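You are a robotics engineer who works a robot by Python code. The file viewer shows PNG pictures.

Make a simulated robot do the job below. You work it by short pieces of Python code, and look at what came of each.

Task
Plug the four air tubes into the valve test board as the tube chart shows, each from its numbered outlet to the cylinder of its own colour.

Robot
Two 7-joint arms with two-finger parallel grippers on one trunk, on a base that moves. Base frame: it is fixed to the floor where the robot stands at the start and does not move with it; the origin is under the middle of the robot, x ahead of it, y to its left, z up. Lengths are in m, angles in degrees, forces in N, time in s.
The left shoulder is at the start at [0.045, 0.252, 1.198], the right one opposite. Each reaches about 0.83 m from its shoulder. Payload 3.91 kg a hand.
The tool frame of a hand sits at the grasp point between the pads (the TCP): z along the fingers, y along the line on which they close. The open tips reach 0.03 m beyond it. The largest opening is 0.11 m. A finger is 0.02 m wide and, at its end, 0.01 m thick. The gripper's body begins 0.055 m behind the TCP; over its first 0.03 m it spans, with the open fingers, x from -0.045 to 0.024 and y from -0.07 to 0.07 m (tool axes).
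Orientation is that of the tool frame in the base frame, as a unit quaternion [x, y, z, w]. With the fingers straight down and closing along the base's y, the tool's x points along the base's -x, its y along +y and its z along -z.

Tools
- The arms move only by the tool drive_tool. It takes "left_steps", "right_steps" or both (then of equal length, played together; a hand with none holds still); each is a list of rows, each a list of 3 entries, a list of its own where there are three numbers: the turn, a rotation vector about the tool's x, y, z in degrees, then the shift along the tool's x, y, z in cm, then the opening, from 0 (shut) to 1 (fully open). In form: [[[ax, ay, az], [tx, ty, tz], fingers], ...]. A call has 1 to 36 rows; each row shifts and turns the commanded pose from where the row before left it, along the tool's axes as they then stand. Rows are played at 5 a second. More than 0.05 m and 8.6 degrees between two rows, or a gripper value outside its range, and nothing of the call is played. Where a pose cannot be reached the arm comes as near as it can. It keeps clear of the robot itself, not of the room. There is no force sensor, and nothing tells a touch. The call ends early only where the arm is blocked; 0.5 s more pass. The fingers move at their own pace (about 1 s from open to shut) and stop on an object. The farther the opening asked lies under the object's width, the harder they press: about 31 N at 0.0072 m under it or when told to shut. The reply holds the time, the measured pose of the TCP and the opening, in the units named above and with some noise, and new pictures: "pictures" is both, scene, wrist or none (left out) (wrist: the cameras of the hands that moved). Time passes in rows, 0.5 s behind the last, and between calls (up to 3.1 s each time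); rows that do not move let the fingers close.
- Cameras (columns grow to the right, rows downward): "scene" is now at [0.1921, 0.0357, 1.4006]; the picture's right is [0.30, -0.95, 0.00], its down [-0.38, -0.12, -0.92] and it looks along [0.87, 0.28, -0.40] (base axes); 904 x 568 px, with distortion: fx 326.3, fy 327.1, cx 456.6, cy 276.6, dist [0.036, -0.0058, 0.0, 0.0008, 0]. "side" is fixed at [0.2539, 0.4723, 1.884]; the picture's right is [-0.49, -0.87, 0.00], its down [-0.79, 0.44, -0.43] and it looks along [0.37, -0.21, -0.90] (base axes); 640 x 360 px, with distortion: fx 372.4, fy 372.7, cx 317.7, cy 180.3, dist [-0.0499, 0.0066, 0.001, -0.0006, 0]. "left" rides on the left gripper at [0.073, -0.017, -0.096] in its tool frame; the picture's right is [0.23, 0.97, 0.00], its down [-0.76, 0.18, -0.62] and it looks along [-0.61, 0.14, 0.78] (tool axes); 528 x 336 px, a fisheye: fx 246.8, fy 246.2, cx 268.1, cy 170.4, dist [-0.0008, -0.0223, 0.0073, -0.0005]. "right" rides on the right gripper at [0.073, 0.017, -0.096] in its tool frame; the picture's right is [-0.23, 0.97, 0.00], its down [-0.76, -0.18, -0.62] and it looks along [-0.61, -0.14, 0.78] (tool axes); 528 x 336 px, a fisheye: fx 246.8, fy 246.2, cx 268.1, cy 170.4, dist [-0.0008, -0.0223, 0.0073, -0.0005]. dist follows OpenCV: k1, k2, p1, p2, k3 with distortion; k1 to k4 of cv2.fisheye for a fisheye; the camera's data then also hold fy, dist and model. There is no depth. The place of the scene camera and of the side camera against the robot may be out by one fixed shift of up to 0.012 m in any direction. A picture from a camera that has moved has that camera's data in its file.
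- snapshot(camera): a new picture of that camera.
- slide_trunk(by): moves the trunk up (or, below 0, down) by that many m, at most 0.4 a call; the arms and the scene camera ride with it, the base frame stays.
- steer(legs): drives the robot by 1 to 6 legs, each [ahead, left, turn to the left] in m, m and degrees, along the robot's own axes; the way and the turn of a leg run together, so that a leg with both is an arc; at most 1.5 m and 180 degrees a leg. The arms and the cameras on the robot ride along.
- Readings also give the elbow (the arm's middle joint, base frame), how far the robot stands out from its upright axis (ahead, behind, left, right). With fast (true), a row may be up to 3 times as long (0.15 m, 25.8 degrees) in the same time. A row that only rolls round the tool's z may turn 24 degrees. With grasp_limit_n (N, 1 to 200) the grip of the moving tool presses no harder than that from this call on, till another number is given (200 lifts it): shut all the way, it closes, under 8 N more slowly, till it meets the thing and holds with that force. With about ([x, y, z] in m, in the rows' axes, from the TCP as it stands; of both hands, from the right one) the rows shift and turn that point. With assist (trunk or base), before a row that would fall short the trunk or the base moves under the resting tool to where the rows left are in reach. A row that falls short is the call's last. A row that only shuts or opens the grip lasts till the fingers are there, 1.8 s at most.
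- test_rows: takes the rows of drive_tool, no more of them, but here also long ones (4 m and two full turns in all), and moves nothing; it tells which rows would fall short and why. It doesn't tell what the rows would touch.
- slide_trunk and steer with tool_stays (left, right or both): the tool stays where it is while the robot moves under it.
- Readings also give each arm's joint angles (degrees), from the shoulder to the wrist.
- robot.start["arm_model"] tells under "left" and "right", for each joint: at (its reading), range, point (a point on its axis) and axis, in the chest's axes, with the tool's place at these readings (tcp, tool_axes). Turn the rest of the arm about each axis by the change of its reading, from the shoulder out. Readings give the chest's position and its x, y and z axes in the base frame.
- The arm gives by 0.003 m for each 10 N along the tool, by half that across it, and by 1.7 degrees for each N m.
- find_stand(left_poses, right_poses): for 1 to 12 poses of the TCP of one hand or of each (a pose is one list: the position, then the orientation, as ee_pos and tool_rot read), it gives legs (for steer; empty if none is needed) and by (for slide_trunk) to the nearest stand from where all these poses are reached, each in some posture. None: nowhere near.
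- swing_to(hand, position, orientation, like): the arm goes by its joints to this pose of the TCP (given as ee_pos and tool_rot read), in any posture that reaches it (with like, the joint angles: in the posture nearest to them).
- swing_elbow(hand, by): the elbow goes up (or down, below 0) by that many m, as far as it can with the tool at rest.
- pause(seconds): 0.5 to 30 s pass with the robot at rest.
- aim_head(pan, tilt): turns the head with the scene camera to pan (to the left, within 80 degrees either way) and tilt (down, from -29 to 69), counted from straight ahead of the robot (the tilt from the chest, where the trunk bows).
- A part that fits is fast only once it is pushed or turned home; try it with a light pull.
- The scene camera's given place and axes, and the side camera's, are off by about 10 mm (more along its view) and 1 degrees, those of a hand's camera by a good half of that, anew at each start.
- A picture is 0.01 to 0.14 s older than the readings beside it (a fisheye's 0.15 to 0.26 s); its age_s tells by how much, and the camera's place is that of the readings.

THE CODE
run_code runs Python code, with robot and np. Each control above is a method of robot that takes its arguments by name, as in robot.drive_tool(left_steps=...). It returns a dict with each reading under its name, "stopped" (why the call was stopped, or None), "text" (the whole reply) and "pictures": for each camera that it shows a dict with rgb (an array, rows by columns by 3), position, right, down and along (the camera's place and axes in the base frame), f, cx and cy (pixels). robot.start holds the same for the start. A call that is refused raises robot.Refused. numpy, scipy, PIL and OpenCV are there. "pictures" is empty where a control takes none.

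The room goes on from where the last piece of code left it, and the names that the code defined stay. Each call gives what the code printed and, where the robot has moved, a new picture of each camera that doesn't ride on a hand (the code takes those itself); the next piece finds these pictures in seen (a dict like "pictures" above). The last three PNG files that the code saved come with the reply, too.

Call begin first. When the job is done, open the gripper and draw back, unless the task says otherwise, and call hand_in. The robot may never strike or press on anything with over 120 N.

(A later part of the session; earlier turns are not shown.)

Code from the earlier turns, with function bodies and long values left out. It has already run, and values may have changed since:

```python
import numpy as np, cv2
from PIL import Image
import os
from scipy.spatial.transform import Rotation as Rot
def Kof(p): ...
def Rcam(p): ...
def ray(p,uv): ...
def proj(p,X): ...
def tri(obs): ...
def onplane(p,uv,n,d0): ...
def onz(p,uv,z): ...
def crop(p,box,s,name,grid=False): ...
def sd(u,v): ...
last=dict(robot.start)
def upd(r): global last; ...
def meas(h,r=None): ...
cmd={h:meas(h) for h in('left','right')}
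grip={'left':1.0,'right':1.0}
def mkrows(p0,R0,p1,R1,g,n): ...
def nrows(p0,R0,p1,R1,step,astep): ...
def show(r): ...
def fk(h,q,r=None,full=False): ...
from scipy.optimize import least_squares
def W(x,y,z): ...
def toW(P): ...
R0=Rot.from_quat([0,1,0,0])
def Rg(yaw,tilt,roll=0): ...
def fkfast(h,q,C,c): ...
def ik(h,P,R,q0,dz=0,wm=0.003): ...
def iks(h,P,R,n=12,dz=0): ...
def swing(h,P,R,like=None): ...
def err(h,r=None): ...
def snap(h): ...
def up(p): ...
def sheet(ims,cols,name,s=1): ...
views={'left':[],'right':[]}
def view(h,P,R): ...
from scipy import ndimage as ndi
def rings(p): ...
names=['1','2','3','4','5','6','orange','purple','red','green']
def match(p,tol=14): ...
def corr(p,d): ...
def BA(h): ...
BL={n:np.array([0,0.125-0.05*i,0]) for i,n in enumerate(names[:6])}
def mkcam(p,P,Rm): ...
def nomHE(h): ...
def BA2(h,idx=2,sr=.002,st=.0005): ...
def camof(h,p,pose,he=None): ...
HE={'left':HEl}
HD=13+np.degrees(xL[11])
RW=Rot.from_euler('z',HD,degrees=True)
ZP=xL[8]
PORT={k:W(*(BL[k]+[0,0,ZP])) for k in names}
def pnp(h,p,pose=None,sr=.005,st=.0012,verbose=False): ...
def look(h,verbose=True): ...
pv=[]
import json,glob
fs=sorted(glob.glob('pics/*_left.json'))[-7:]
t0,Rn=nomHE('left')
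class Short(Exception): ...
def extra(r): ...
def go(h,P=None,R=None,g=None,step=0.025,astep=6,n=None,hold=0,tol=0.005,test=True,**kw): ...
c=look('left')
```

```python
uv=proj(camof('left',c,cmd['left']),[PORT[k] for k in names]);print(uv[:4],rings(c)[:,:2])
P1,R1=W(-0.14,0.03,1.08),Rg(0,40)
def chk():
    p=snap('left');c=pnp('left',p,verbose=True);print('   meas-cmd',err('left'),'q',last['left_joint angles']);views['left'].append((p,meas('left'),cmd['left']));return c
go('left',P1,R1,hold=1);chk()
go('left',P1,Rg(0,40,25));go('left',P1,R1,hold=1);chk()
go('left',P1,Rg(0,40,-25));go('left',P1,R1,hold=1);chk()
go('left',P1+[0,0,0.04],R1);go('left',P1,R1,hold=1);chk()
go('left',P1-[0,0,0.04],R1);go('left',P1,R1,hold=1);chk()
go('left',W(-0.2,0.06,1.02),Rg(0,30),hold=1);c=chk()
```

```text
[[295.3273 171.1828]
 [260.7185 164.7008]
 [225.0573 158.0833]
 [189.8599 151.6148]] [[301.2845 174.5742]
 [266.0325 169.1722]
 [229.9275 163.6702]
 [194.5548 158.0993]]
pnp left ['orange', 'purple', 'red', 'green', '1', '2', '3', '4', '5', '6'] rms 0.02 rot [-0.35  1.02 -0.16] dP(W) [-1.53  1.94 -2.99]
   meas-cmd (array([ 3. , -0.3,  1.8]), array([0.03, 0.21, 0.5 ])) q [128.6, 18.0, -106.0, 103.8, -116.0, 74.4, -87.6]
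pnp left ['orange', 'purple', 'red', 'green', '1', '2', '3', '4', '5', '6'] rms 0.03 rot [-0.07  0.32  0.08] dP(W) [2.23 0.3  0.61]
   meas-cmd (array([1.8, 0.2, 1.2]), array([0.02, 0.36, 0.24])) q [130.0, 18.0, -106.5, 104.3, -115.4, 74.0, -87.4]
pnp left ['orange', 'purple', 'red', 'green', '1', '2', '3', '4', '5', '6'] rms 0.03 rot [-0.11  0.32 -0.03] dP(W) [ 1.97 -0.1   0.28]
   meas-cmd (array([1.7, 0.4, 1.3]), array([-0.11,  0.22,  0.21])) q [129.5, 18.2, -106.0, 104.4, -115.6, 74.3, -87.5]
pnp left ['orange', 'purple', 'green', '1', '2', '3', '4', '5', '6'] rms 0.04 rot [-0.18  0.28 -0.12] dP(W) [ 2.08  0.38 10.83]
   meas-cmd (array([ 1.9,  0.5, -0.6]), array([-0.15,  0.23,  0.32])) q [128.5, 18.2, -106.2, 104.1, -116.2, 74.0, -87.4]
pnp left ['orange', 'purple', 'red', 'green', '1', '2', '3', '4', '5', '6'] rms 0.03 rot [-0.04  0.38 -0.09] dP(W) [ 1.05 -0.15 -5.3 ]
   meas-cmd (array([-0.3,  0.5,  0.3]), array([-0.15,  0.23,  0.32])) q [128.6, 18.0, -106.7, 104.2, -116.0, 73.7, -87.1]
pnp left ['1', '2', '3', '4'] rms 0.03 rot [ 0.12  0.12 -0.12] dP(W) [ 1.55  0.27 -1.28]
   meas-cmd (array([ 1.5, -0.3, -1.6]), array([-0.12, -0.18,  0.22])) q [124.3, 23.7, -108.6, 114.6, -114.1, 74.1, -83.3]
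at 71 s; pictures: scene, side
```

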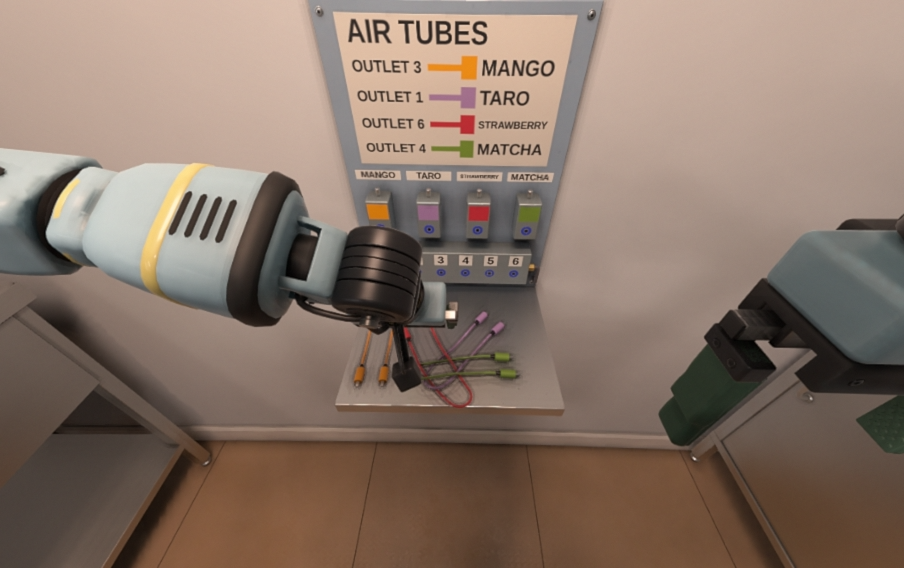

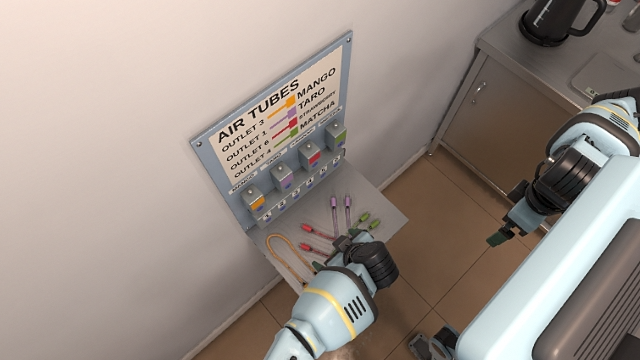

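```python
def pause(t=0.6): return upd(robot.pause(seconds=t))
go('left',P1+[0,0,0.04],R1);go('left',P1,R1,hold=1);chk();pause();chk();pause();chk()
go('left',P1-[0,0,0.04],R1);go('left',P1,R1);pause();chk();pause();chk()
```

```text
pnp left ['orange', 'purple', 'red', 'green', '1', '2', '3', '4', '5', '6'] rms 0.02 rot [ 0.02  0.15 -0.08] dP(W) [ 0.72 -1.21 -0.01]
   meas-cmd (array([ 0.2, -1.5,  0.6]), array([-0.16,  0.12,  0.31])) q [128.0, 17.9, -106.5, 104.1, -116.5, 73.8, -87.0]
pnp left ['orange', 'purple', 'red', 'green', '1', '2', '3', '4', '5', '6'] rms 0.03 rot [-0.02  0.18 -0.13] dP(W) [ 0.93 -1.62  0.46]
   meas-cmd (array([ 0.3, -1.6,  0.7]), array([-0.16,  0.12,  0.31])) q [128.1, 17.9, -106.5, 104.1, -116.5, 73.8, -87.0]
pnp left ['orange', 'purple', 'red', 'green', '1', '2', '3', '4', '5', '6'] rms 0.03 rot [-0.01  0.19 -0.14] dP(W) [ 1.01 -1.56  0.53]
   meas-cmd (array([ 0.3, -1.6,  0.7]), array([-0.16,  0.12,  0.31])) q [128.1, 17.9, -106.5, 104.1, -116.5, 73.8, -87.0]
pnp left ['orange', 'purple', 'red', 'green', '1', '2', '3', '4', '5', '6'] rms 0.03 rot [-0.02  0.16 -0.14] dP(W) [ 0.59 -0.12 -0.46]
   meas-cmd (array([ 0. , -0.1, -0.5]), array([-0.2 ,  0.02,  0.06])) q [127.7, 18.2, -106.2, 104.4, -116.9, 74.1, -87.0]
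pnp left ['orange', 'purple', 'red', 'green', '1', '2', '3', '4', '5', '6'] rms 0.03 rot [-0.02  0.18 -0.12] dP(W) [ 0.73 -0.22 -0.69]
   meas-cmd (array([-0. , -0.2, -0.6]), array([-0.2 ,  0.02,  0.06])) q [127.7, 18.2, -106.2, 104.3, -116.9, 74.1, -87.0]
at 77 s; pictures: scene, side
```

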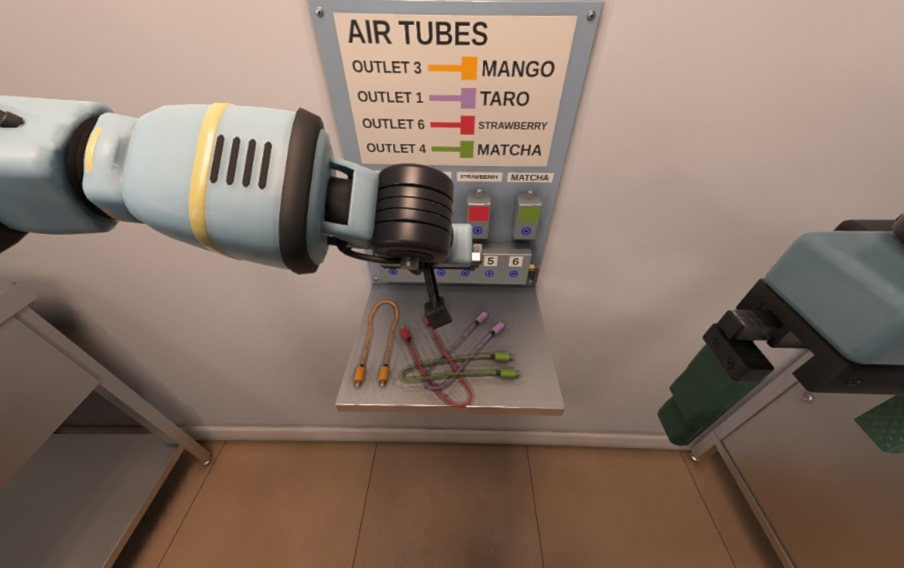

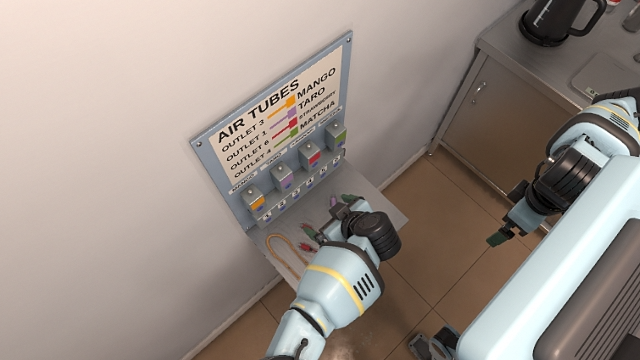

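```python
views={'left':[],'right':[]};obs={}
def view(h,P,R):
    go(h,P,R);pause(0.7);p=snap(h);views[h].append((p,meas(h),cmd[h]));return p
for P,R in [(W(-0.12,0.10,1.05),Rg(0,35)),(W(-0.12,-0.06,1.06),Rg(0,40)),(W(-0.12,0.02,1.04),Rg(-40,35)),(W(-0.14,0.0,1.12),Rg(0,55)),(W(-0.09,0.0,1.06),Rg(30,40)),(W(-0.075,0.08,0.98),Rg(0,35)),(W(-0.075,-0.08,0.98),Rg(0,35)),(W(-0.075,-0.08,1.07),Rg(0,35)),(W(-0.075,0.08,1.07),Rg(0,35)),(W(-0.12,0.04,1.05),Rg(-20,45,40)),(W(-0.12,0.0,1.05),Rg(10,45,-40)),(W(-0.13,0.0,1.04),Rg(0,12)),(W(-0.2,0.1,1.08),Rg(0,35))]:
    view('left',P,R)
def BA3(h,fixboard=False,sr=.001,st=.0003):
    V=views[h];O=[match(v[0]) for v in V];n=len(V);print([len(o) for o in O])
    def board(x): return W(*x[6:9])+(RW*Rot.from_rotvec([0,0,x[9]])).apply([BL[k] for k in names])
    x0=np.r_[np.zeros(6),0,0,ZP,0,np.zeros(6*n)]
    def f(x):
        X=board(x);E=x[10:].reshape(n,6);res=[]
        for v,o,e in zip(V,O,E):
            if not o: continue
            uv=proj(corr(v[0],x[:6]+e),X);res+=[(uv[names.index(k)]-o[k])/0.05 for k in o]
        return np.r_[np.concatenate(res),(E/[sr,sr,sr,st,st,st]).ravel(),x[:6]/[.01,.01,.01,.005,.005,.005],(x[6:10]-x0[6:10])/(0.0003 if fixboard else 1)]
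    s=least_squares(f,x0,x_scale=0.001);sg=np.sqrt(np.diag(np.linalg.inv(s.jac.T@s.jac)));x=s.x
    print('cost',s.cost,'d',np.degrees(x[:3]),x[3:6]*1000,'sig',sg[3:6]*1000)
    print('board',x[6:9],sg[6:9]*1000,np.degrees(x[9]),np.degrees(sg[9]))
    E=x[10:].reshape(n,6);print(np.c_[np.degrees(E[:,:3]),E[:,3:]*1000].round(2))
    return x
xL=BA3('left')
def nomHE(h):
    V=views[h]
    t=np.array([v[1][1].inv().apply(v[0]['position']-v[1][0]) for v in V])
    R=Rot.from_matrix([(v[1][1].inv()*Rot.from_matrix(Rcam(v[0]))).as_matrix() for v in V]).mean()
    print('nom',t.mean(0)*1000,t.std(0)*1000)
    return t.mean(0),R
NOM={'left':nomHE('left')}
```

```text
[8, 9, 9, 8, 8, 6, 5, 9, 9, 8, 8, 5, 8]
cost 155.15771813390708 d [ 0.2177 -0.3409 -0.0086] [-3.7311  2.4329 -1.659 ] sig [0.2448 0.4225 0.3372]
board [0.0008 0.0007 0.9363] [0.2744 0.2365 0.4647] 0.024638030352719015 0.05299371799887875
[[ 0.06 -0.01 -0.05  0.88 -0.33 -0.64]
 [-0.01 -0.02 -0.01 -0.4   0.15 -0.24]
 [-0.06  0.08 -0.05  0.39  0.32  0.85]
 [-0.03  0.01 -0.04 -0.07 -0.16  0.9 ]
 [-0.06  0.01  0.05  0.11 -0.16 -0.29]
 [ 0.07  0.03  0.03  0.89 -0.17 -0.46]
 [ 0.04 -0.11  0.17 -0.49 -0.38 -0.38]
 [ 0.02  0.05 -0.04  0.91 -0.05  0.02]
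 [ 0.05  0.01  0.08 -0.16 -0.15 -1.38]
 [ 0.01  0.07 -0.08 -0.64 -0.32  0.19]
 [ 0.01 -0.03 -0.08 -0.86  0.86 -0.25]
 [-0.08 -0.11 -0.01 -0.49  0.45  0.36]
 [-0.03  0.03  0.03 -0.08 -0.05  1.32]]
nom [ 72.1758 -16.0712 -95.7067] [1.1637 0.4691 0.9055]
at 112 s; pictures: scene, side
```

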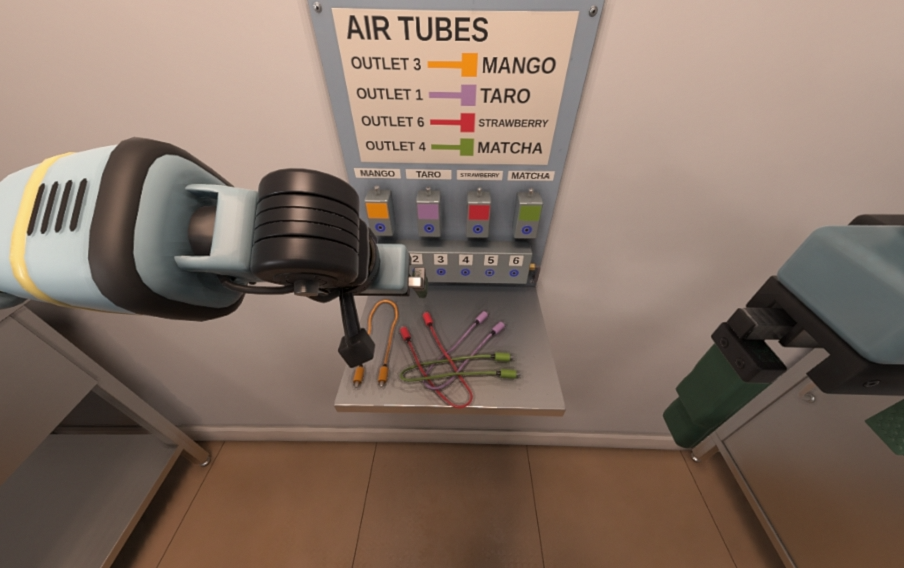

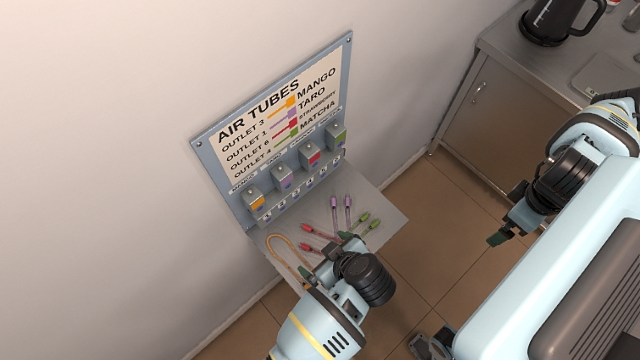

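```python
OW=W(xL[6],xL[7],0); HD=HD+np.degrees(xL[9]); RW=Rot.from_euler('z',HD,degrees=True); ZP=xL[8]
PORT={k:W(*(BL[k]+[0,0,ZP])) for k in names}
DC={'left':xL[:6]}
def setHE(h):
    t0,Rn=NOM[h];d=DC[h];HE[h]=(t0+Rn.apply(d[3:]),Rn*Rot.from_rotvec(d[:3]));print(HE[h][0])
setHE('left')
go('left',W(-0.27,0.33,1.10),Rg(0,35))
P=W(-0.25,-0.14,1.10);R=Rg(0,35)
q,e,mg,pts=ik('right',P,R,[125,35,-85,130,70,-90,85]);print(q,e,mg)
r=swing('right',P,R,q); show(r); print(err('right'),extra(r))
```

```text
[ 0.0705 -0.0195 -0.0985]
[126.7316  39.6271 -94.5315 132.753   68.4169 -88.0598  94.3732] 0.0004915564690292981 11.246972620396946
stopped: None
left [0.3045, 0.573, 1.0996] [-0.107, 0.948, 0.032, 0.299] w 0.1098 q [117.4, 81.6, -83.7, 138.3, -108.8, 78.7, -121.6] el [-0.0378, 0.7434, 1.2094]
right [0.427, 0.1192, 1.1006] [-0.104, 0.948, 0.031, 0.299] w 0.1099 q [123.7, 39.6, -91.1, 132.6, 67.6, -90.6, 93.3] el [0.375, -0.2069, 1.2582]
(array([-0.6, -0.5,  0.6]), array([-0.2 ,  0.01, -0.14])) []
at 117 s; pictures: scene, side
```

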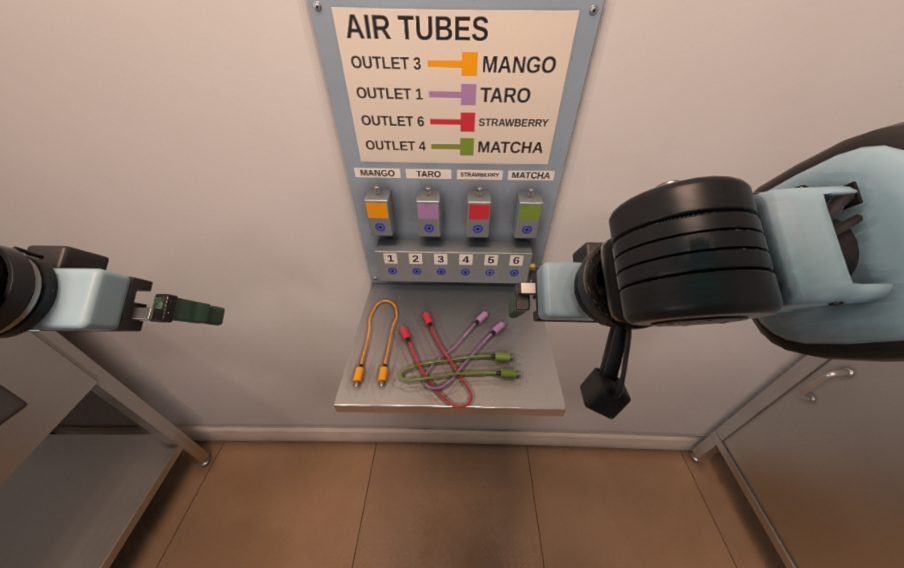

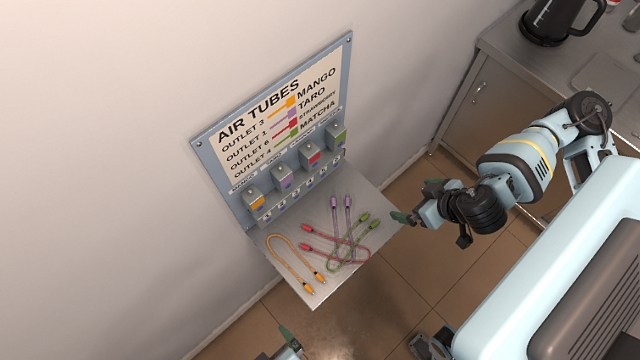

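```python
for P,R in [(W(-0.2,-0.1,1.08),Rg(0,35)),(W(-0.12,-0.10,1.05),Rg(0,35)),(W(-0.12,0.06,1.06),Rg(0,40)),(W(-0.12,-0.02,1.04),Rg(40,35)),(W(-0.14,0.0,1.12),Rg(0,55)),(W(-0.09,0.0,1.06),Rg(-30,40)),(W(-0.075,-0.08,0.98),Rg(0,35)),(W(-0.075,0.08,0.98),Rg(0,35)),(W(-0.075,0.08,1.07),Rg(0,35)),(W(-0.075,-0.08,1.07),Rg(0,35)),(W(-0.12,-0.04,1.05),Rg(20,45,-40)),(W(-0.12,0.0,1.05),Rg(-10,45,40)),(W(-0.13,0.0,1.04),Rg(0,12))]:
    view('right',P,R)
xR=BA3('right');xR=BA3('right',True)
NOM['right']=nomHE('right');DC['right']=xR[:6];setHE('right')
sheet([up(v[0]) for v in views['right'][:12]],3,'a.png')
```

```text
[7, 9, 8, 8, 6, 7, 6, 4, 8, 8, 9, 7, 4]
cost 144.19374714668768 d [-0.6338  0.416  -0.0278] [-1.9912  5.3578  0.8692] sig [0.2438 0.4206 0.3342]
board [ 0.0005 -0.0007  0.9354] [0.2731 0.2369 0.4617] 0.313169486137146 0.05296558603190153
[[-0.01  0.08  0.04  0.97  0.15  0.13]
 [ 0.07  0.03  0.01 -0.01 -0.31 -0.16]
 [-0.02 -0.01  0.03  0.3   0.39  0.41]
 [-0.14 -0.03 -0.02 -0.7  -0.06  0.67]
 [ 0.   -0.08  0.1  -0.23  0.26 -0.05]
 [ 0.1   0.01  0.03 -0.29 -0.73  0.22]
 [ 0.01  0.03 -0.03  0.3   0.96 -0.88]
 [-0.06 -0.02 -0.01  0.12  0.42 -0.11]
 [ 0.01 -0.02  0.01  0.4  -0.72  0.42]
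 [ 0.03 -0.09 -0.05 -0.79 -0.79 -0.12]
 [-0.02  0.06  0.08 -0.01  0.28 -0.55]
 [ 0.06  0.02 -0.08 -0.31  0.15  0.66]
 [-0.03  0.   -0.11  0.23  0.02 -0.63]]
[7, 9, 8, 8, 6, 7, 6, 4, 8, 8, 9, 7, 4]
cost 167.51485537993358 d [-0.6657  0.1681  0.042 ] [-1.0509  5.7688  0.4081] sig [0.1919 0.246  0.2137]
board [ 0.0002 -0.0008  0.9361] [0.1895 0.1765 0.2465] 0.0347759685736726 0.016291993190109842
[[ 0.02  0.1   0.04  1.15  0.07 -0.19]
 [ 0.08  0.03  0.01 -0.03 -0.39 -0.56]
 [-0.04 -0.01  0.02  0.43  0.42  0.7 ]
 [-0.15 -0.03 -0.01 -0.51 -0.05  0.9 ]
 [-0.01 -0.07  0.03 -0.11  0.3   0.12]
 [ 0.09 -0.01  0.02 -0.46 -0.7   0.18]
 [ 0.01  0.02 -0.02  0.12  0.9  -1.19]
 [-0.08 -0.02  0.    0.05  0.51  0.23]
 [-0.01 -0.03  0.02  0.34 -0.63  0.78]
 [ 0.04 -0.1  -0.04 -0.96 -0.85 -0.43]
 [ 0.06  0.05  0.03 -0.01  0.67 -0.27]
 [-0.02  0.05 -0.1  -0.31 -0.15  0.5 ]
 [ 0.01  0.02 -0.02  0.32 -0.08 -0.78]]
nom [ 72.0049  16.7501 -95.1624] [1.1476 0.7851 1.0632]
[ 0.0676  0.0146 -0.0984]
at 152 s; pictures: scene, side, a.png
```

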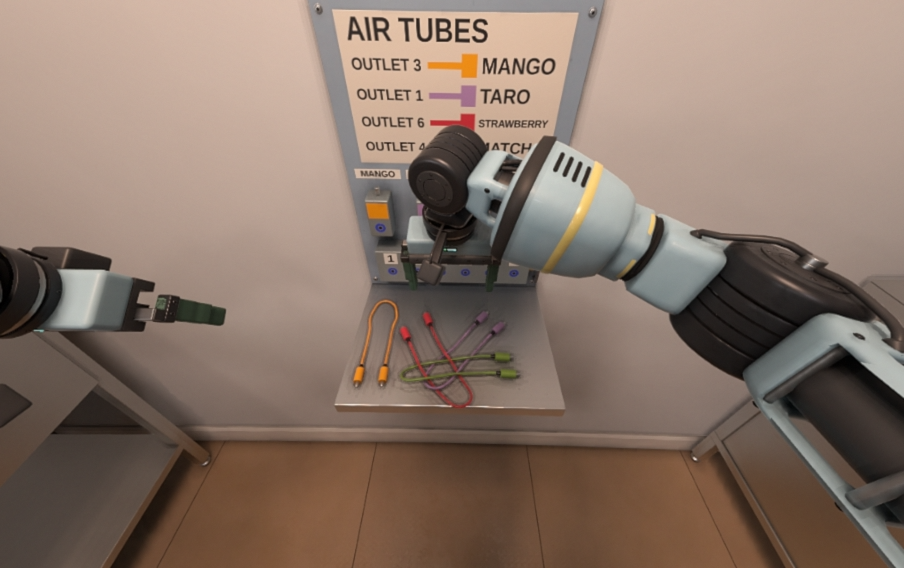

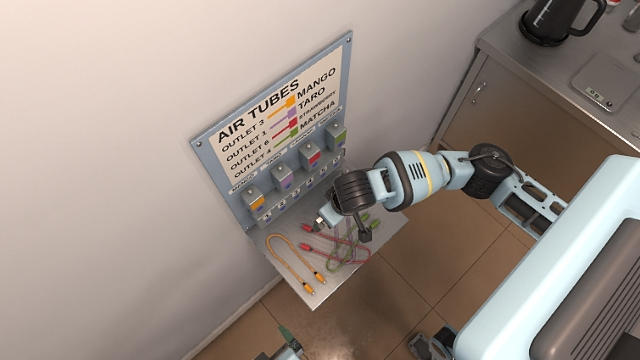

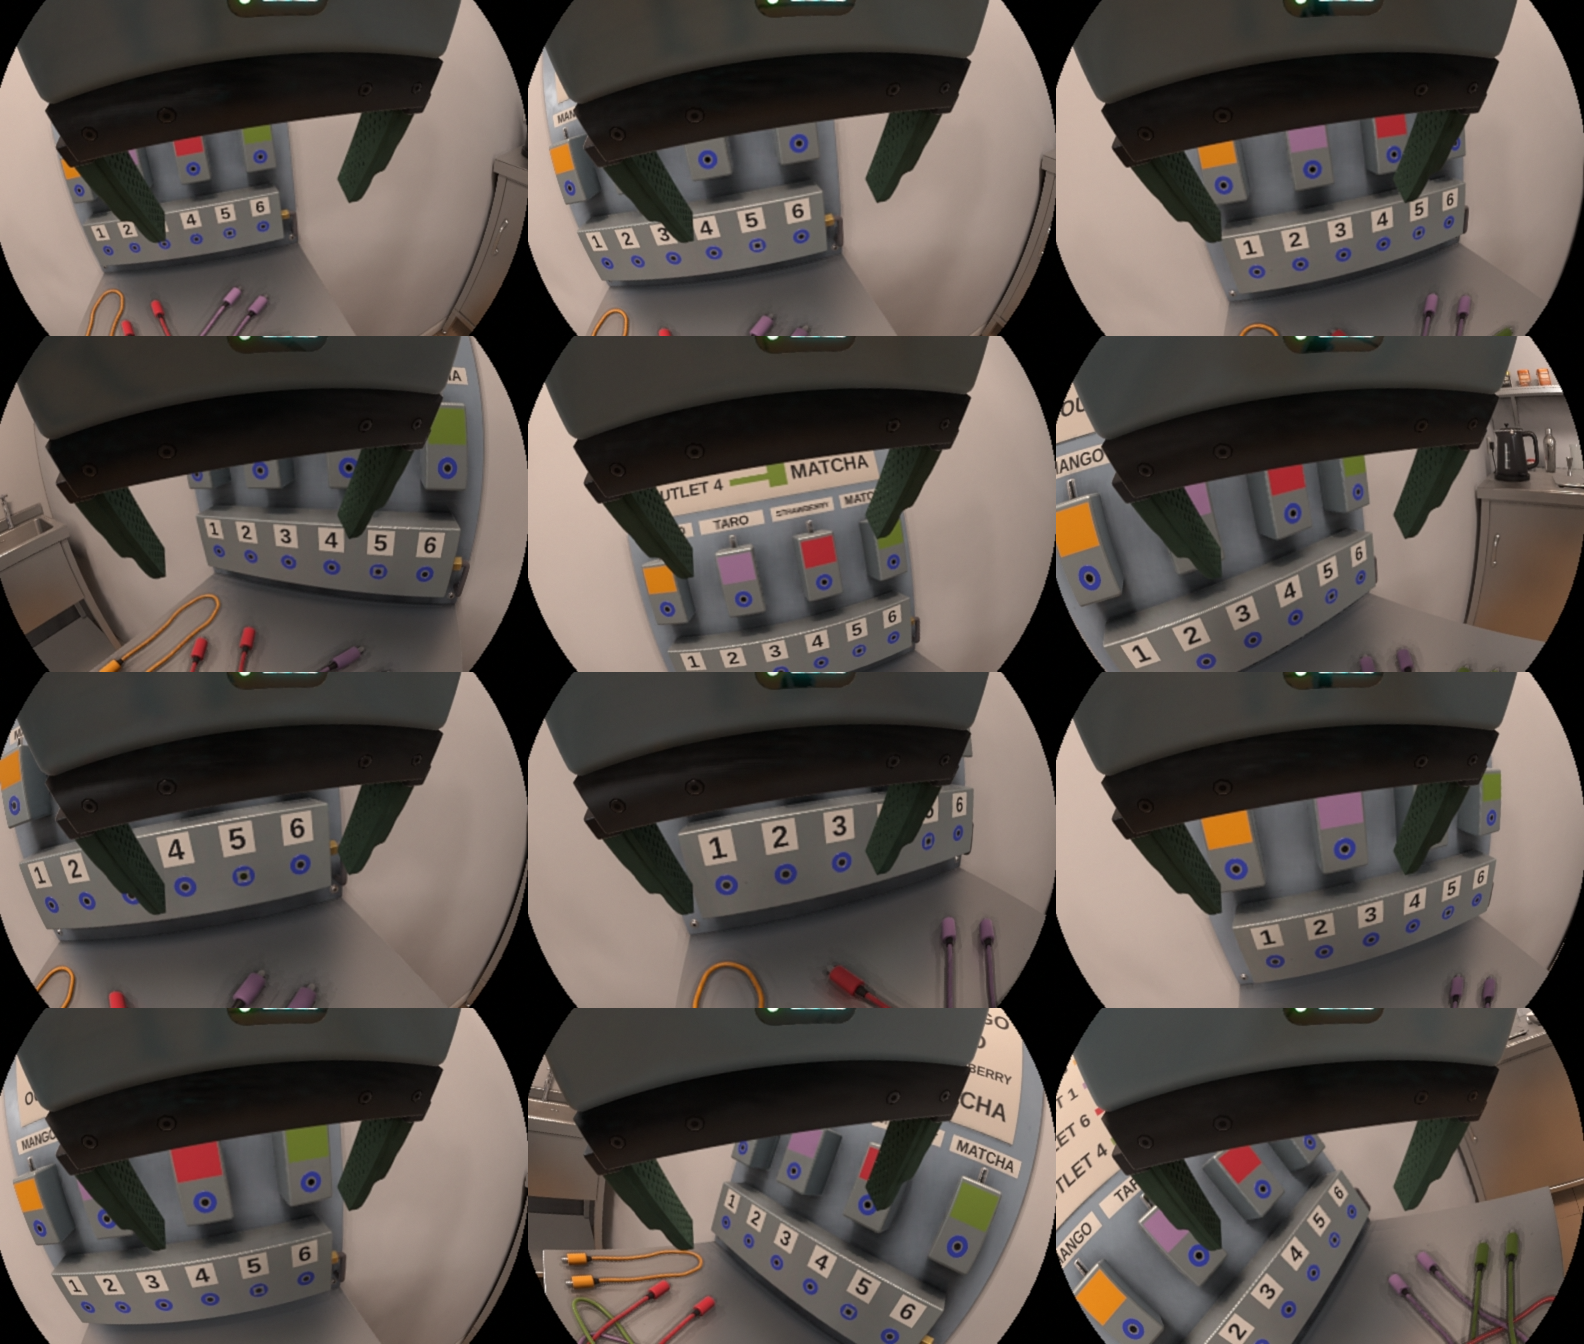

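```python
xR=BA3('right');DC['right']=xR[:6];setHE('right')
def toolof(h,c):
    t,Rh=HE[h];R=Rot.from_matrix(Rcam(c))*Rh.inv();return c['position']-R.apply(t),R
def pnp(h,p,sr=.002,st=.0008,verbose=False):
    c0=corr(p,DC[h]); o=match(c0,6); c=c0
    if o:
        X=np.array([PORT[k] for k in o]);U=np.array(list(o.values()))
        def f(e): return np.r_[((proj(corr(c0,e),X)-U)/0.08).ravel(),e/[sr,sr,sr,st,st,st]]
        s=least_squares(f,np.zeros(6),x_scale=0.001,loss='soft_l1',f_scale=3);c=corr(c0,s.x)
    c['n']=len(o);c['tool']=toolof(h,c);c['hand']=h
    if verbose: print('look',h,list(o),'rms',round(0.08*np.sqrt(np.mean(s.fun[:-6]**2)),2) if o else None,'tool-cmd',(RW.inv().apply(c['tool'][0]-cmd[h][0])*1000).round(1),np.degrees(RW.inv().apply((c['tool'][1]*cmd[h][1].inv()).as_rotvec())).round(2),'meas-cmd',err(h)[0])
    return c
def look(h,verbose=True,wait=0.6):
    if wait: pause(wait)
    return pnp(h,snap(h),verbose=verbose)
pv=[]
for P,R in [(W(-0.11,0.02,0.95),Rg(0,22)),(W(-0.10,0.05,0.94),Rg(25,25)),(W(-0.13,0.06,0.94),Rg(75,15)),(W(-0.17,-0.06,0.94),Rg(40,5)),(W(-0.14,-0.06,0.94),Rg(-10,15)),(W(-0.22,0.04,0.98),Rg(10,15))]:
    go('right',P,R);pv.append(look('right'))
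sheet([up(p) for p in pv],2,'a.png',1.5)
```

```text
[7, 9, 8, 8, 6, 7, 6, 4, 8, 8, 9, 7, 4]
cost 144.19374714668768 d [-0.6338  0.416  -0.0278] [-1.9912  5.3578  0.8692] sig [0.2438 0.4206 0.3342]
board [ 0.0005 -0.0007  0.9354] [0.2731 0.2369 0.4617] 0.313169486137146 0.05296558603190153
[[-0.01  0.08  0.04  0.97  0.15  0.13]
 [ 0.07  0.03  0.01 -0.01 -0.31 -0.16]
 [-0.02 -0.01  0.03  0.3   0.39  0.41]
 [-0.14 -0.03 -0.02 -0.7  -0.06  0.67]
 [ 0.   -0.08  0.1  -0.23  0.26 -0.05]
 [ 0.1   0.01  0.03 -0.29 -0.73  0.22]
 [ 0.01  0.03 -0.03  0.3   0.96 -0.88]
 [-0.06 -0.02 -0.01  0.12  0.42 -0.11]
 [ 0.01 -0.02  0.01  0.4  -0.72  0.42]
 [ 0.03 -0.09 -0.05 -0.79 -0.79 -0.12]
 [-0.02  0.06  0.08 -0.01  0.28 -0.55]
 [ 0.06  0.02 -0.08 -0.31  0.15  0.66]
 [-0.03  0.   -0.11  0.23  0.02 -0.63]]
[ 0.0679  0.0137 -0.0978]
look right [] rms None tool-cmd [ 0.4 -1.9  2.6] [-0.17  0.12  0.21] meas-cmd [ 0.7 -2.1  1.8]
look right ['3', '5', '6'] rms 0.04 tool-cmd [-0.4  0.9  2.1] [0.09 0.14 0.08] meas-cmd [ 2.3 -0.6  1.2]
look right ['3', '4'] rms 0.03 tool-cmd [-0.3  0.5  1.7] [ 0.02 -0.21 -0.04] meas-cmd [0.7 1.  0.9]
look right [] rms None tool-cmd [ 1.3 -0.7  2.4] [-0.08  0.1  -0.06] meas-cmd [1.1 0.4 2. ]
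look right ['1'] rms 0.01 tool-cmd [-0.6  0.8  2.1] [-0.33 -0.16  0.04] meas-cmd [0.1 0.8 1. ]
look right [] rms None tool-cmd [-0.2  2.5  0.1] [ 0.2  -0.09 -0.27] meas-cmd [0.2 2.  0.1]
at 166 s; pictures: scene, side, a.png
```

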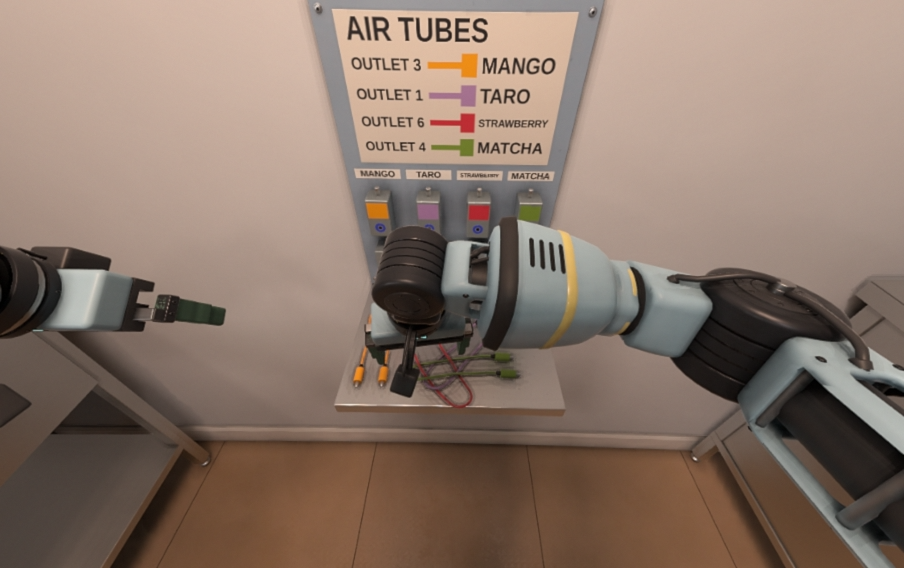

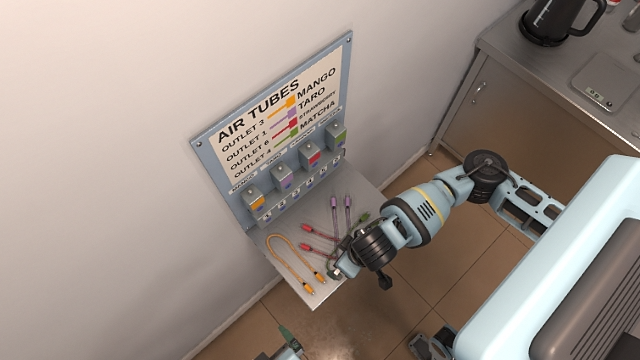

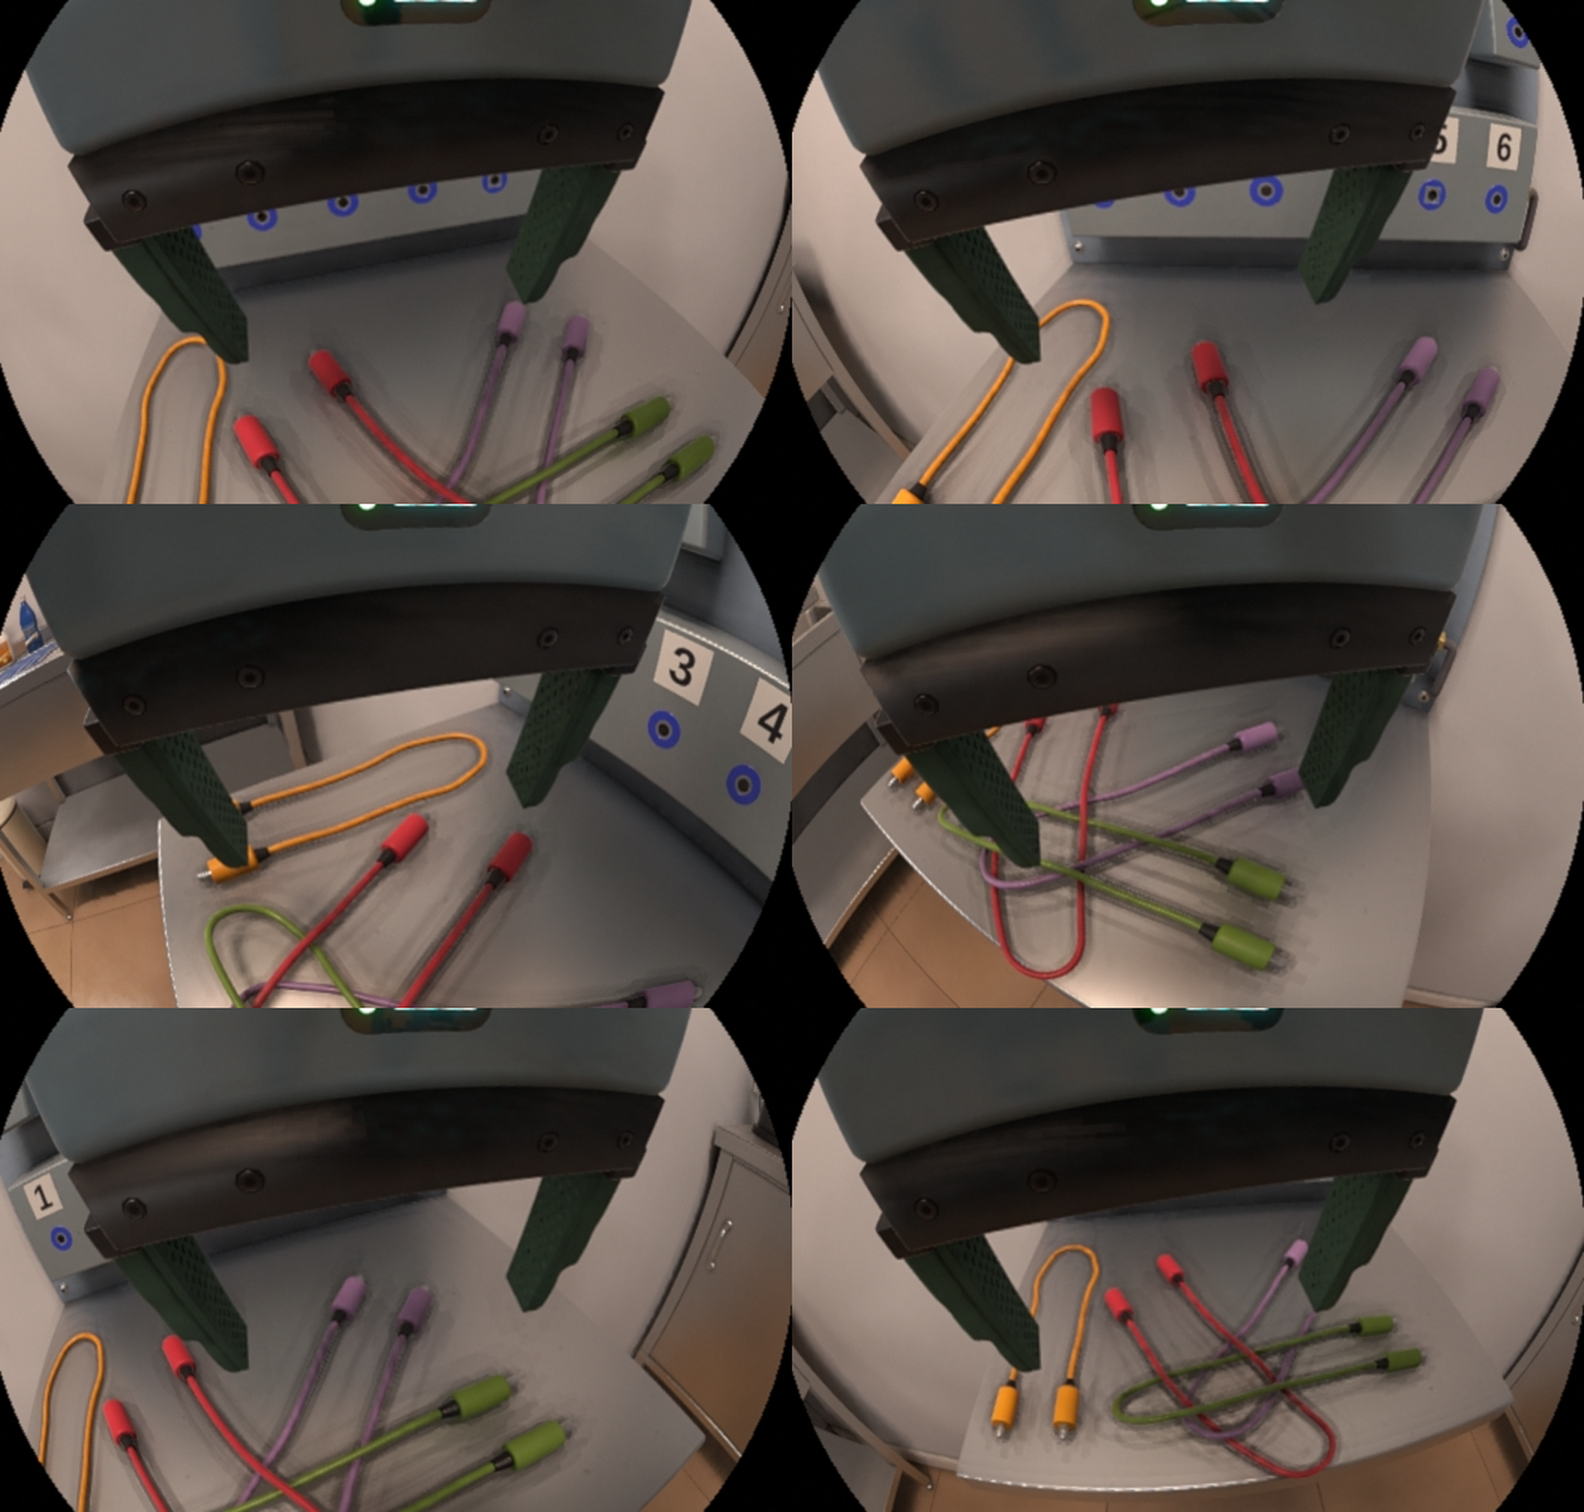

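```python
def score(p,col):
    a=p['rgb'].astype(np.float32);R,G,B=a[...,0],a[...,1],a[...,2];I=a.mean(2)+12
    if col=='red': s=R-1.12*G; ok=(s/I>0.55)&((G-B)/I<0.15)
    if col=='orange': s=R-1.15*B; ok=(s/I>0.6)&((G-B)/I>0.25)&((R-G)/I>0.25)
    if col=='green': s=G-1.05*B; ok=(s/I>0.38)&((R-G)/I<0.08)&((R-B)/I>0.2)
    if col=='purple': s=(B+0.88*R)/2-0.98*G; ok=(s/I>0.11)&((B-G)/I>0.1)&((R-B)/I<0.25)&((R-B)/I>-0.15)
    return s,ok
def axis(yaw,pit): return RW.apply([np.cos(np.radians(pit))*np.cos(np.radians(yaw)),np.cos(np.radians(pit))*np.sin(np.radians(yaw)),np.sin(np.radians(pit))])
def cylpts(C,a,r,L,n=48):
    u=np.cross(a,[0.01,0.02,1.]);u/=np.linalg.norm(u);v=np.cross(a,u);t=np.linspace(0,2*np.pi,n,endpoint=False)
    ring=r*(np.outer(np.cos(t),u)+np.outer(np.sin(t),v))
    return np.vstack([C+a*L/2+ring,C-a*L/2+ring])
def hull(p,C,a,r,L):
    uv=proj(p,cylpts(C,a,r,L)).astype(np.float32);i=cv2.convexHull(uv,returnPoints=False)[:,0]
    H=proj(p,cylpts(C,a,r,L))[i];E=np.roll(H,-1,0)-H;N=np.c_[E[:,1],-E[:,0]];N/=np.linalg.norm(N,axis=1)[:,None]+1e-12
    if np.mean(np.sum(N*(H-H.mean(0)),1))<0:N=-N
    return H,E,N
def sdist(Hn,U):
    H,E,N=Hn; return np.max(U@N.T-np.sum(H*N,1),axis=1)
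def edges(p,col,C,a,r,L,rng):
    key='_s'+col
    if key not in p: p[key]=score(p,col)
    s,ok=p[key];H,E,N=hull(p,C,a,r,L);l=np.linalg.norm(E,axis=1);cs=np.r_[0,np.cumsum(l)]
    t=np.arange(0,cs[-1],1.0);j=np.clip(np.searchsorted(cs,t,side='right')-1,0,len(H)-1);X=H[j]+E[j]*((t-cs[j])/(l[j]+1e-9))[:,None];n=N[j]
    d=np.arange(-rng-2,rng+2.01,0.25);Q=X[:,None,:]+d[None,:,None]*n[:,None,:]
    pr=ndi.map_coordinates(s,[Q[...,1],Q[...,0]],order=3,mode='nearest');po=ndi.map_coordinates(ok.astype(float),[Q[...,1],Q[...,0]],order=1)
    g=-ndi.gaussian_filter1d(pr,2,axis=1,order=1);out=[]
    for i in range(len(X)):
        k=8+g[i,8:-8].argmax()
        if k==8 or k==len(d)-9 or po[i,k-7]<0.6 or po[i,k+8]>0.3: continue
        if pr[i,k+8]>0.45*pr[i,k-6]: continue
        y0,y1,y2=g[i,k-1:k+2];off=0.5*(y0-y2)/(y0-2*y1+y2-1e-9)
        out.append(X[i]+n[i]*(d[k]+0.25*off))
    return np.array(out).reshape(-1,2)
PR,PL=0.008,0.028
def fitplug(cams,col,x0,sig=(.01,.01,.01,15,15),free=False,rngs=(5,3,2,1.5),verbose=True):
    x=np.r_[x0,PR,PL].astype(float);xp=x.copy();sg=np.r_[sig,(0.003 if free else 1e-5),(0.005 if free else 1e-5)]
    for rng in rngs:
        U=[edges(c,col,W(*x[:3]),axis(x[3],x[4]),x[5],x[6],rng) for c in cams]
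        def f(x): return np.concatenate([sdist(hull(c,W(*x[:3]),axis(x[3],x[4]),x[5],x[6]),u)/0.5 for c,u in zip(cams,U) if len(u)>5]+[(x-xp)/sg])
        s=least_squares(f,x,x_scale=[.001,.001,.001,1,1,.001,.001],loss='soft_l1',diff_step=None,max_nfev=20);x=s.x
    if verbose: print(col,'C',x[:3].round(4),'yaw %.1f pit %.1f'%(x[3],x[4]),('r %.2f L %.2f'%(x[5]*1e3,x[6]*1e3) if free else ''),'n',[len(u) for u in U],'rms %.2f'%(0.5*np.sqrt(np.mean(s.fun[:-7]**2)) if len(s.fun)>7 else -1))
    return x[:5] if not free else x
SPL=0.010
def overlay(c,x,half=35,s=6,extra=()):
    C=W(*x[:3]);a=axis(x[3],x[4]);u=proj(c,C);x0=int(np.clip(u[0]-half,0,c['rgb'].shape[1]-2*half));y0=int(np.clip(u[1]-half,0,c['rgb'].shape[0]-2*half))
    im=cv2.resize(c['rgb'][y0:y0+2*half,x0:x0+2*half],None,fx=s,fy=s,interpolation=cv2.INTER_CUBIC)
    im=np.clip(255*(im/255.)**0.8,0,255).astype(np.uint8)
    tp=lambda U:np.round(((np.array(U).reshape(-1,2)-[x0,y0]+0.5)*s-0.5)).astype(np.int32)
    cv2.polylines(im,[tp(hull(c,C,a,PR,PL)[0])],True,(255,255,255),1)
    for X in [C+a*(PL/2+SPL)]+list(extra): cv2.drawMarker(im,tuple(int(v) for v in tp(proj(c,X))[0]),(0,255,255),cv2.MARKER_CROSS,7,1)
    return np.ascontiguousarray(im[::-1,::-1]) if c['model']=='fisheye' else im
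def uv_up(u,v,s=1.5): return (527-((u+0.5)/s-0.5),335-((v+0.5)/s-0.5))
print(toW(tri([(pv[0],uv_up(326,370)),(pv[1],uv_up(1209-792,362)),(pv[2],uv_up(512,854-504))])[0]))
g={'R2':('red',(1169,1268),22),'R1':('red',(1118,1303),22),'O1':('orange',(1003,1406),183),'O2':('orange',(1066,1405),183),'G1':('green',(1377,1325),-88),'G2':('green',(1404,1358),-88),'P1':('purple',(1297,1251),-35)}
PLG={}
for k,(col,(u,v),yaw) in g.items():
    X=toW(onz(pv[5],uv_up(u-792,v-1008),0.878));PLG[k]=fitplug(pv,col,[*X,yaw,0],free=True)
X=toW(onz(pv[4],uv_up(415,1307-1008),0.878));PLG['P2']=fitplug(pv,'purple',[*X,-35,0],free=True)
```

```text
[-0.0686  0.0502  0.8699]
red C [-0.0716  0.049   0.868 ] yaw 22.3 pit -1.0 r 6.78 L 29.07 n [71, 74, 76, 8, 64, 47] rms 0.58
red C [-0.1111  0.0895  0.8679] yaw 26.4 pit -1.1 r 6.66 L 30.35 n [79, 84, 77, 15, 69, 51] rms 0.62
orange C [-0.2003  0.1596  0.868 ] yaw 181.6 pit -2.7 r 6.59 L 24.43 n [0, 20, 3, 33, 0, 68] rms 0.25
orange C [-0.1991  0.1172  0.868 ] yaw 179.6 pit -4.2 r 6.61 L 24.63 n [0, 0, 61, 26, 0, 73] rms 0.34
green C [-0.156  -0.0948  0.8684] yaw -92.4 pit 1.9 r 6.58 L 26.11 n [72, 0, 0, 105, 87, 45] rms 0.38
green C [-0.1906 -0.1022  0.8682] yaw -93.2 pit 3.7 r 6.61 L 25.97 n [76, 0, 0, 112, 93, 45] rms 0.40
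purple C [-0.065  -0.0586  0.8685] yaw -38.0 pit -1.6 r 6.82 L 30.69 n [59, 71, 51, 62, 60, 41] rms 0.48
purple C [-0.0886 -0.0928  0.868 ] yaw -43.1 pit -3.3 r 6.77 L 25.61 n [61, 76, 0, 43, 67, 0] rms 0.43
at 166 s; pictures: none, as the robot has not moved
```

```python
PR,PL=0.0067,0.025
COL={'R':'red','O':'orange','G':'green','P':'purple'}
for k in PLG:
    x=PLG[k][:5].copy()
    if k in('R1','R2','P1'): x[:3]+=RW.inv().apply(axis(x[3],0))*0.0025
    PLG[k]=fitplug(pv,COL[k[0]],x,rngs=(2,1.5,1.5))
sheet([overlay(pv[i],PLG[k],30,6) for k,i in[('R2',0),('R2',1),('R2',2),('R1',2),('G2',3),('G1',4),('O2',2),('O2',5),('P1',3),('P1',0),('P2',4),('P2',1)]],4,'a.png')
```

```text
red C [-0.0698  0.0498  0.8679] yaw 22.1 pit 0.0  n [71, 77, 78, 7, 63, 48] rms 0.58
red C [-0.1086  0.0907  0.8677] yaw 26.2 pit -0.7  n [77, 87, 82, 16, 69, 49] rms 0.62
orange C [-0.2003  0.1598  0.8678] yaw 180.2 pit -4.3  n [0, 20, 3, 34, 0, 70] rms 0.29
orange C [-0.1991  0.1173  0.8679] yaw 180.3 pit -3.7  n [0, 0, 62, 27, 0, 74] rms 0.36
green C [-0.1559 -0.0946  0.8683] yaw -94.4 pit 6.1  n [72, 0, 0, 105, 74, 44] rms 0.38
green C [-0.1907 -0.1023  0.8686] yaw -92.9 pit 2.8  n [78, 0, 0, 111, 92, 45] rms 0.48
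purple C [-0.0628 -0.0603  0.8683] yaw -38.8 pit 0.7  n [61, 73, 53, 66, 63, 44] rms 0.52
purple C [-0.0887 -0.0927  0.8681] yaw -43.2 pit -1.9  n [61, 75, 0, 42, 66, 0] rms 0.43
at 166 s; pictures: a.png
```

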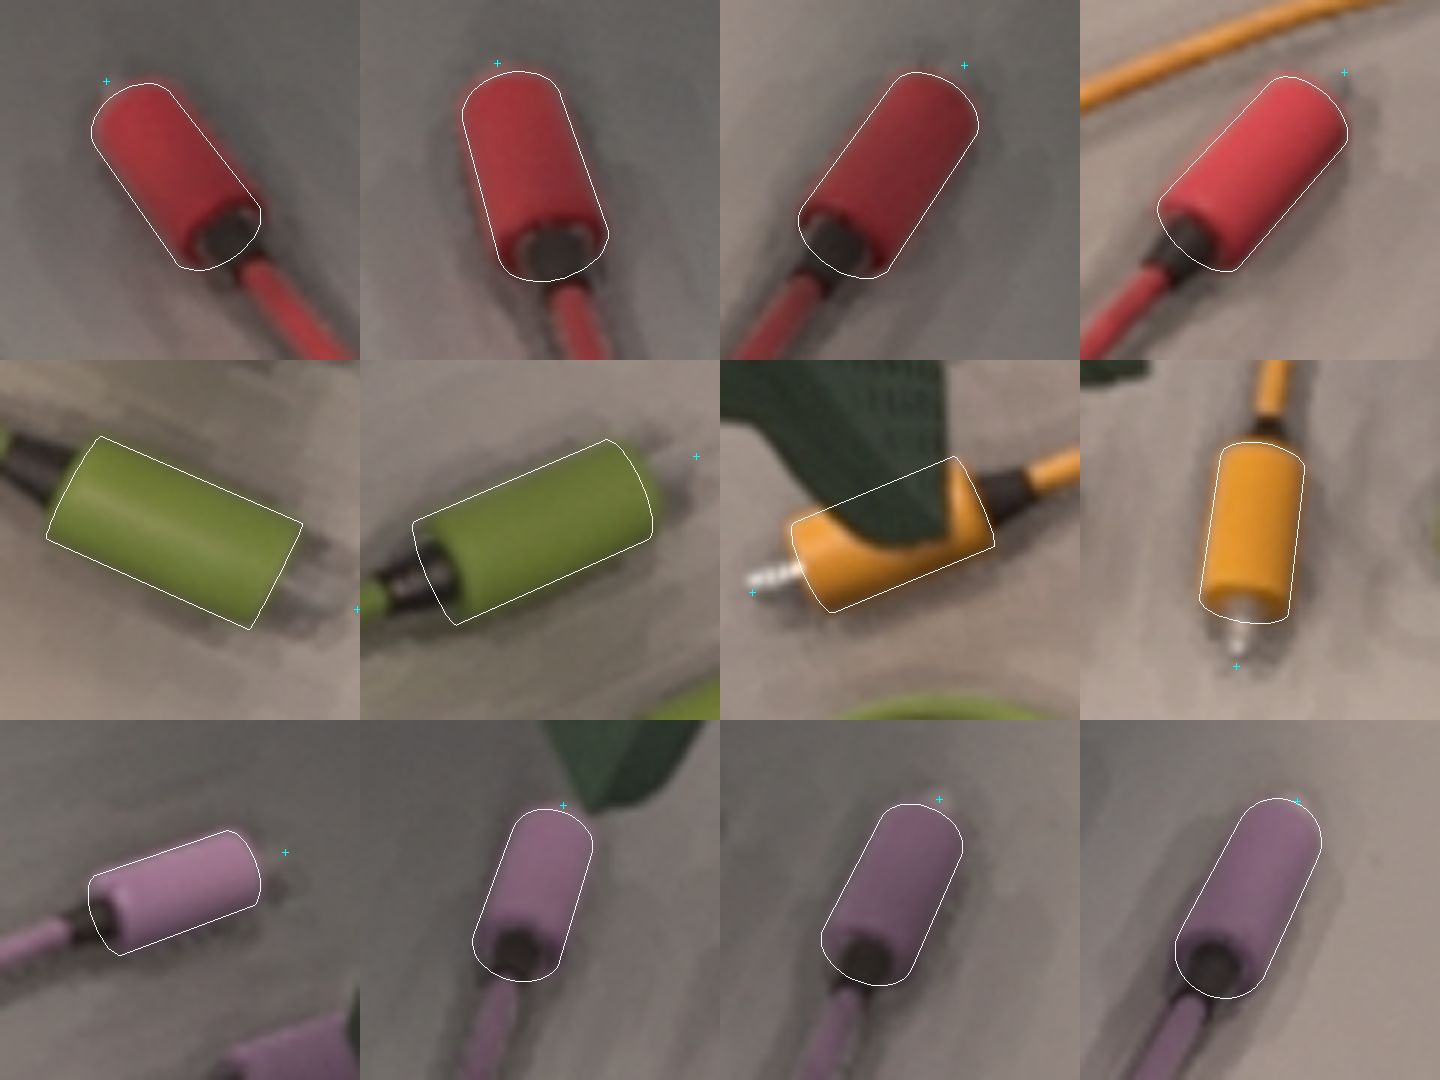

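```python
ZS=0.861;ZA=0.868;TILT=30
def gpose(x,tilt=TILT,dz=0,yaw=None,clear=0.0012,ahead=0.0035):
    t=np.radians(tilt);yaw=x[3] if yaw is None else yaw
    fwd=0.03*np.sin(t)+0.01*np.cos(t)+ahead-PL/2; low=0.03*np.cos(t)+0.01*abs(np.sin(t))
    C=W(x[0],x[1],0)-axis(yaw,0)*fwd; C[2]=ZS+clear+low+dz
    return C,Rg(yaw,tilt)
def settle(h,P,R=None,n=3,tol=0.0005,verbose=True):
    # bring the seen tool position onto P
    for i in range(n):
        c=look(h,verbose=False);e=P-c['tool'][0]
        if verbose: print(' settle',(RW.inv().apply(e)*1000).round(1),c['n'])
        if np.linalg.norm(e)<tol or i==n-1: break
        go(h,cmd[h][0]+e,n=1)
    return c
x=PLG['R2'];P,R=gpose(x,dz=0.025)
go('right',P+[0,0,0.03],R,g=0.28);go('right',P,R)
c=look('right');x1=fitplug([c],'red',[x[0],x[1],ZA,x[3],0],sig=(.01,.01,.0002,15,1),rngs=(3,2,1.5))
print(last['right_width'])
sheet([cv2.resize(up(c),None,fx=2,fy=2,interpolation=cv2.INTER_CUBIC),overlay(c,x1,56,6)],2,'a.png')
```

```text
look right ['6'] rms 0.0 tool-cmd [-0.6  0.7  1.5] [-0.11 -0.28 -0.19] meas-cmd [0.  1.4 0.4]
red C [-0.0695  0.0491  0.8684] yaw 22.6 pit 0.4  n [88] rms 0.19
0.0307
at 169 s; pictures: scene, side
```

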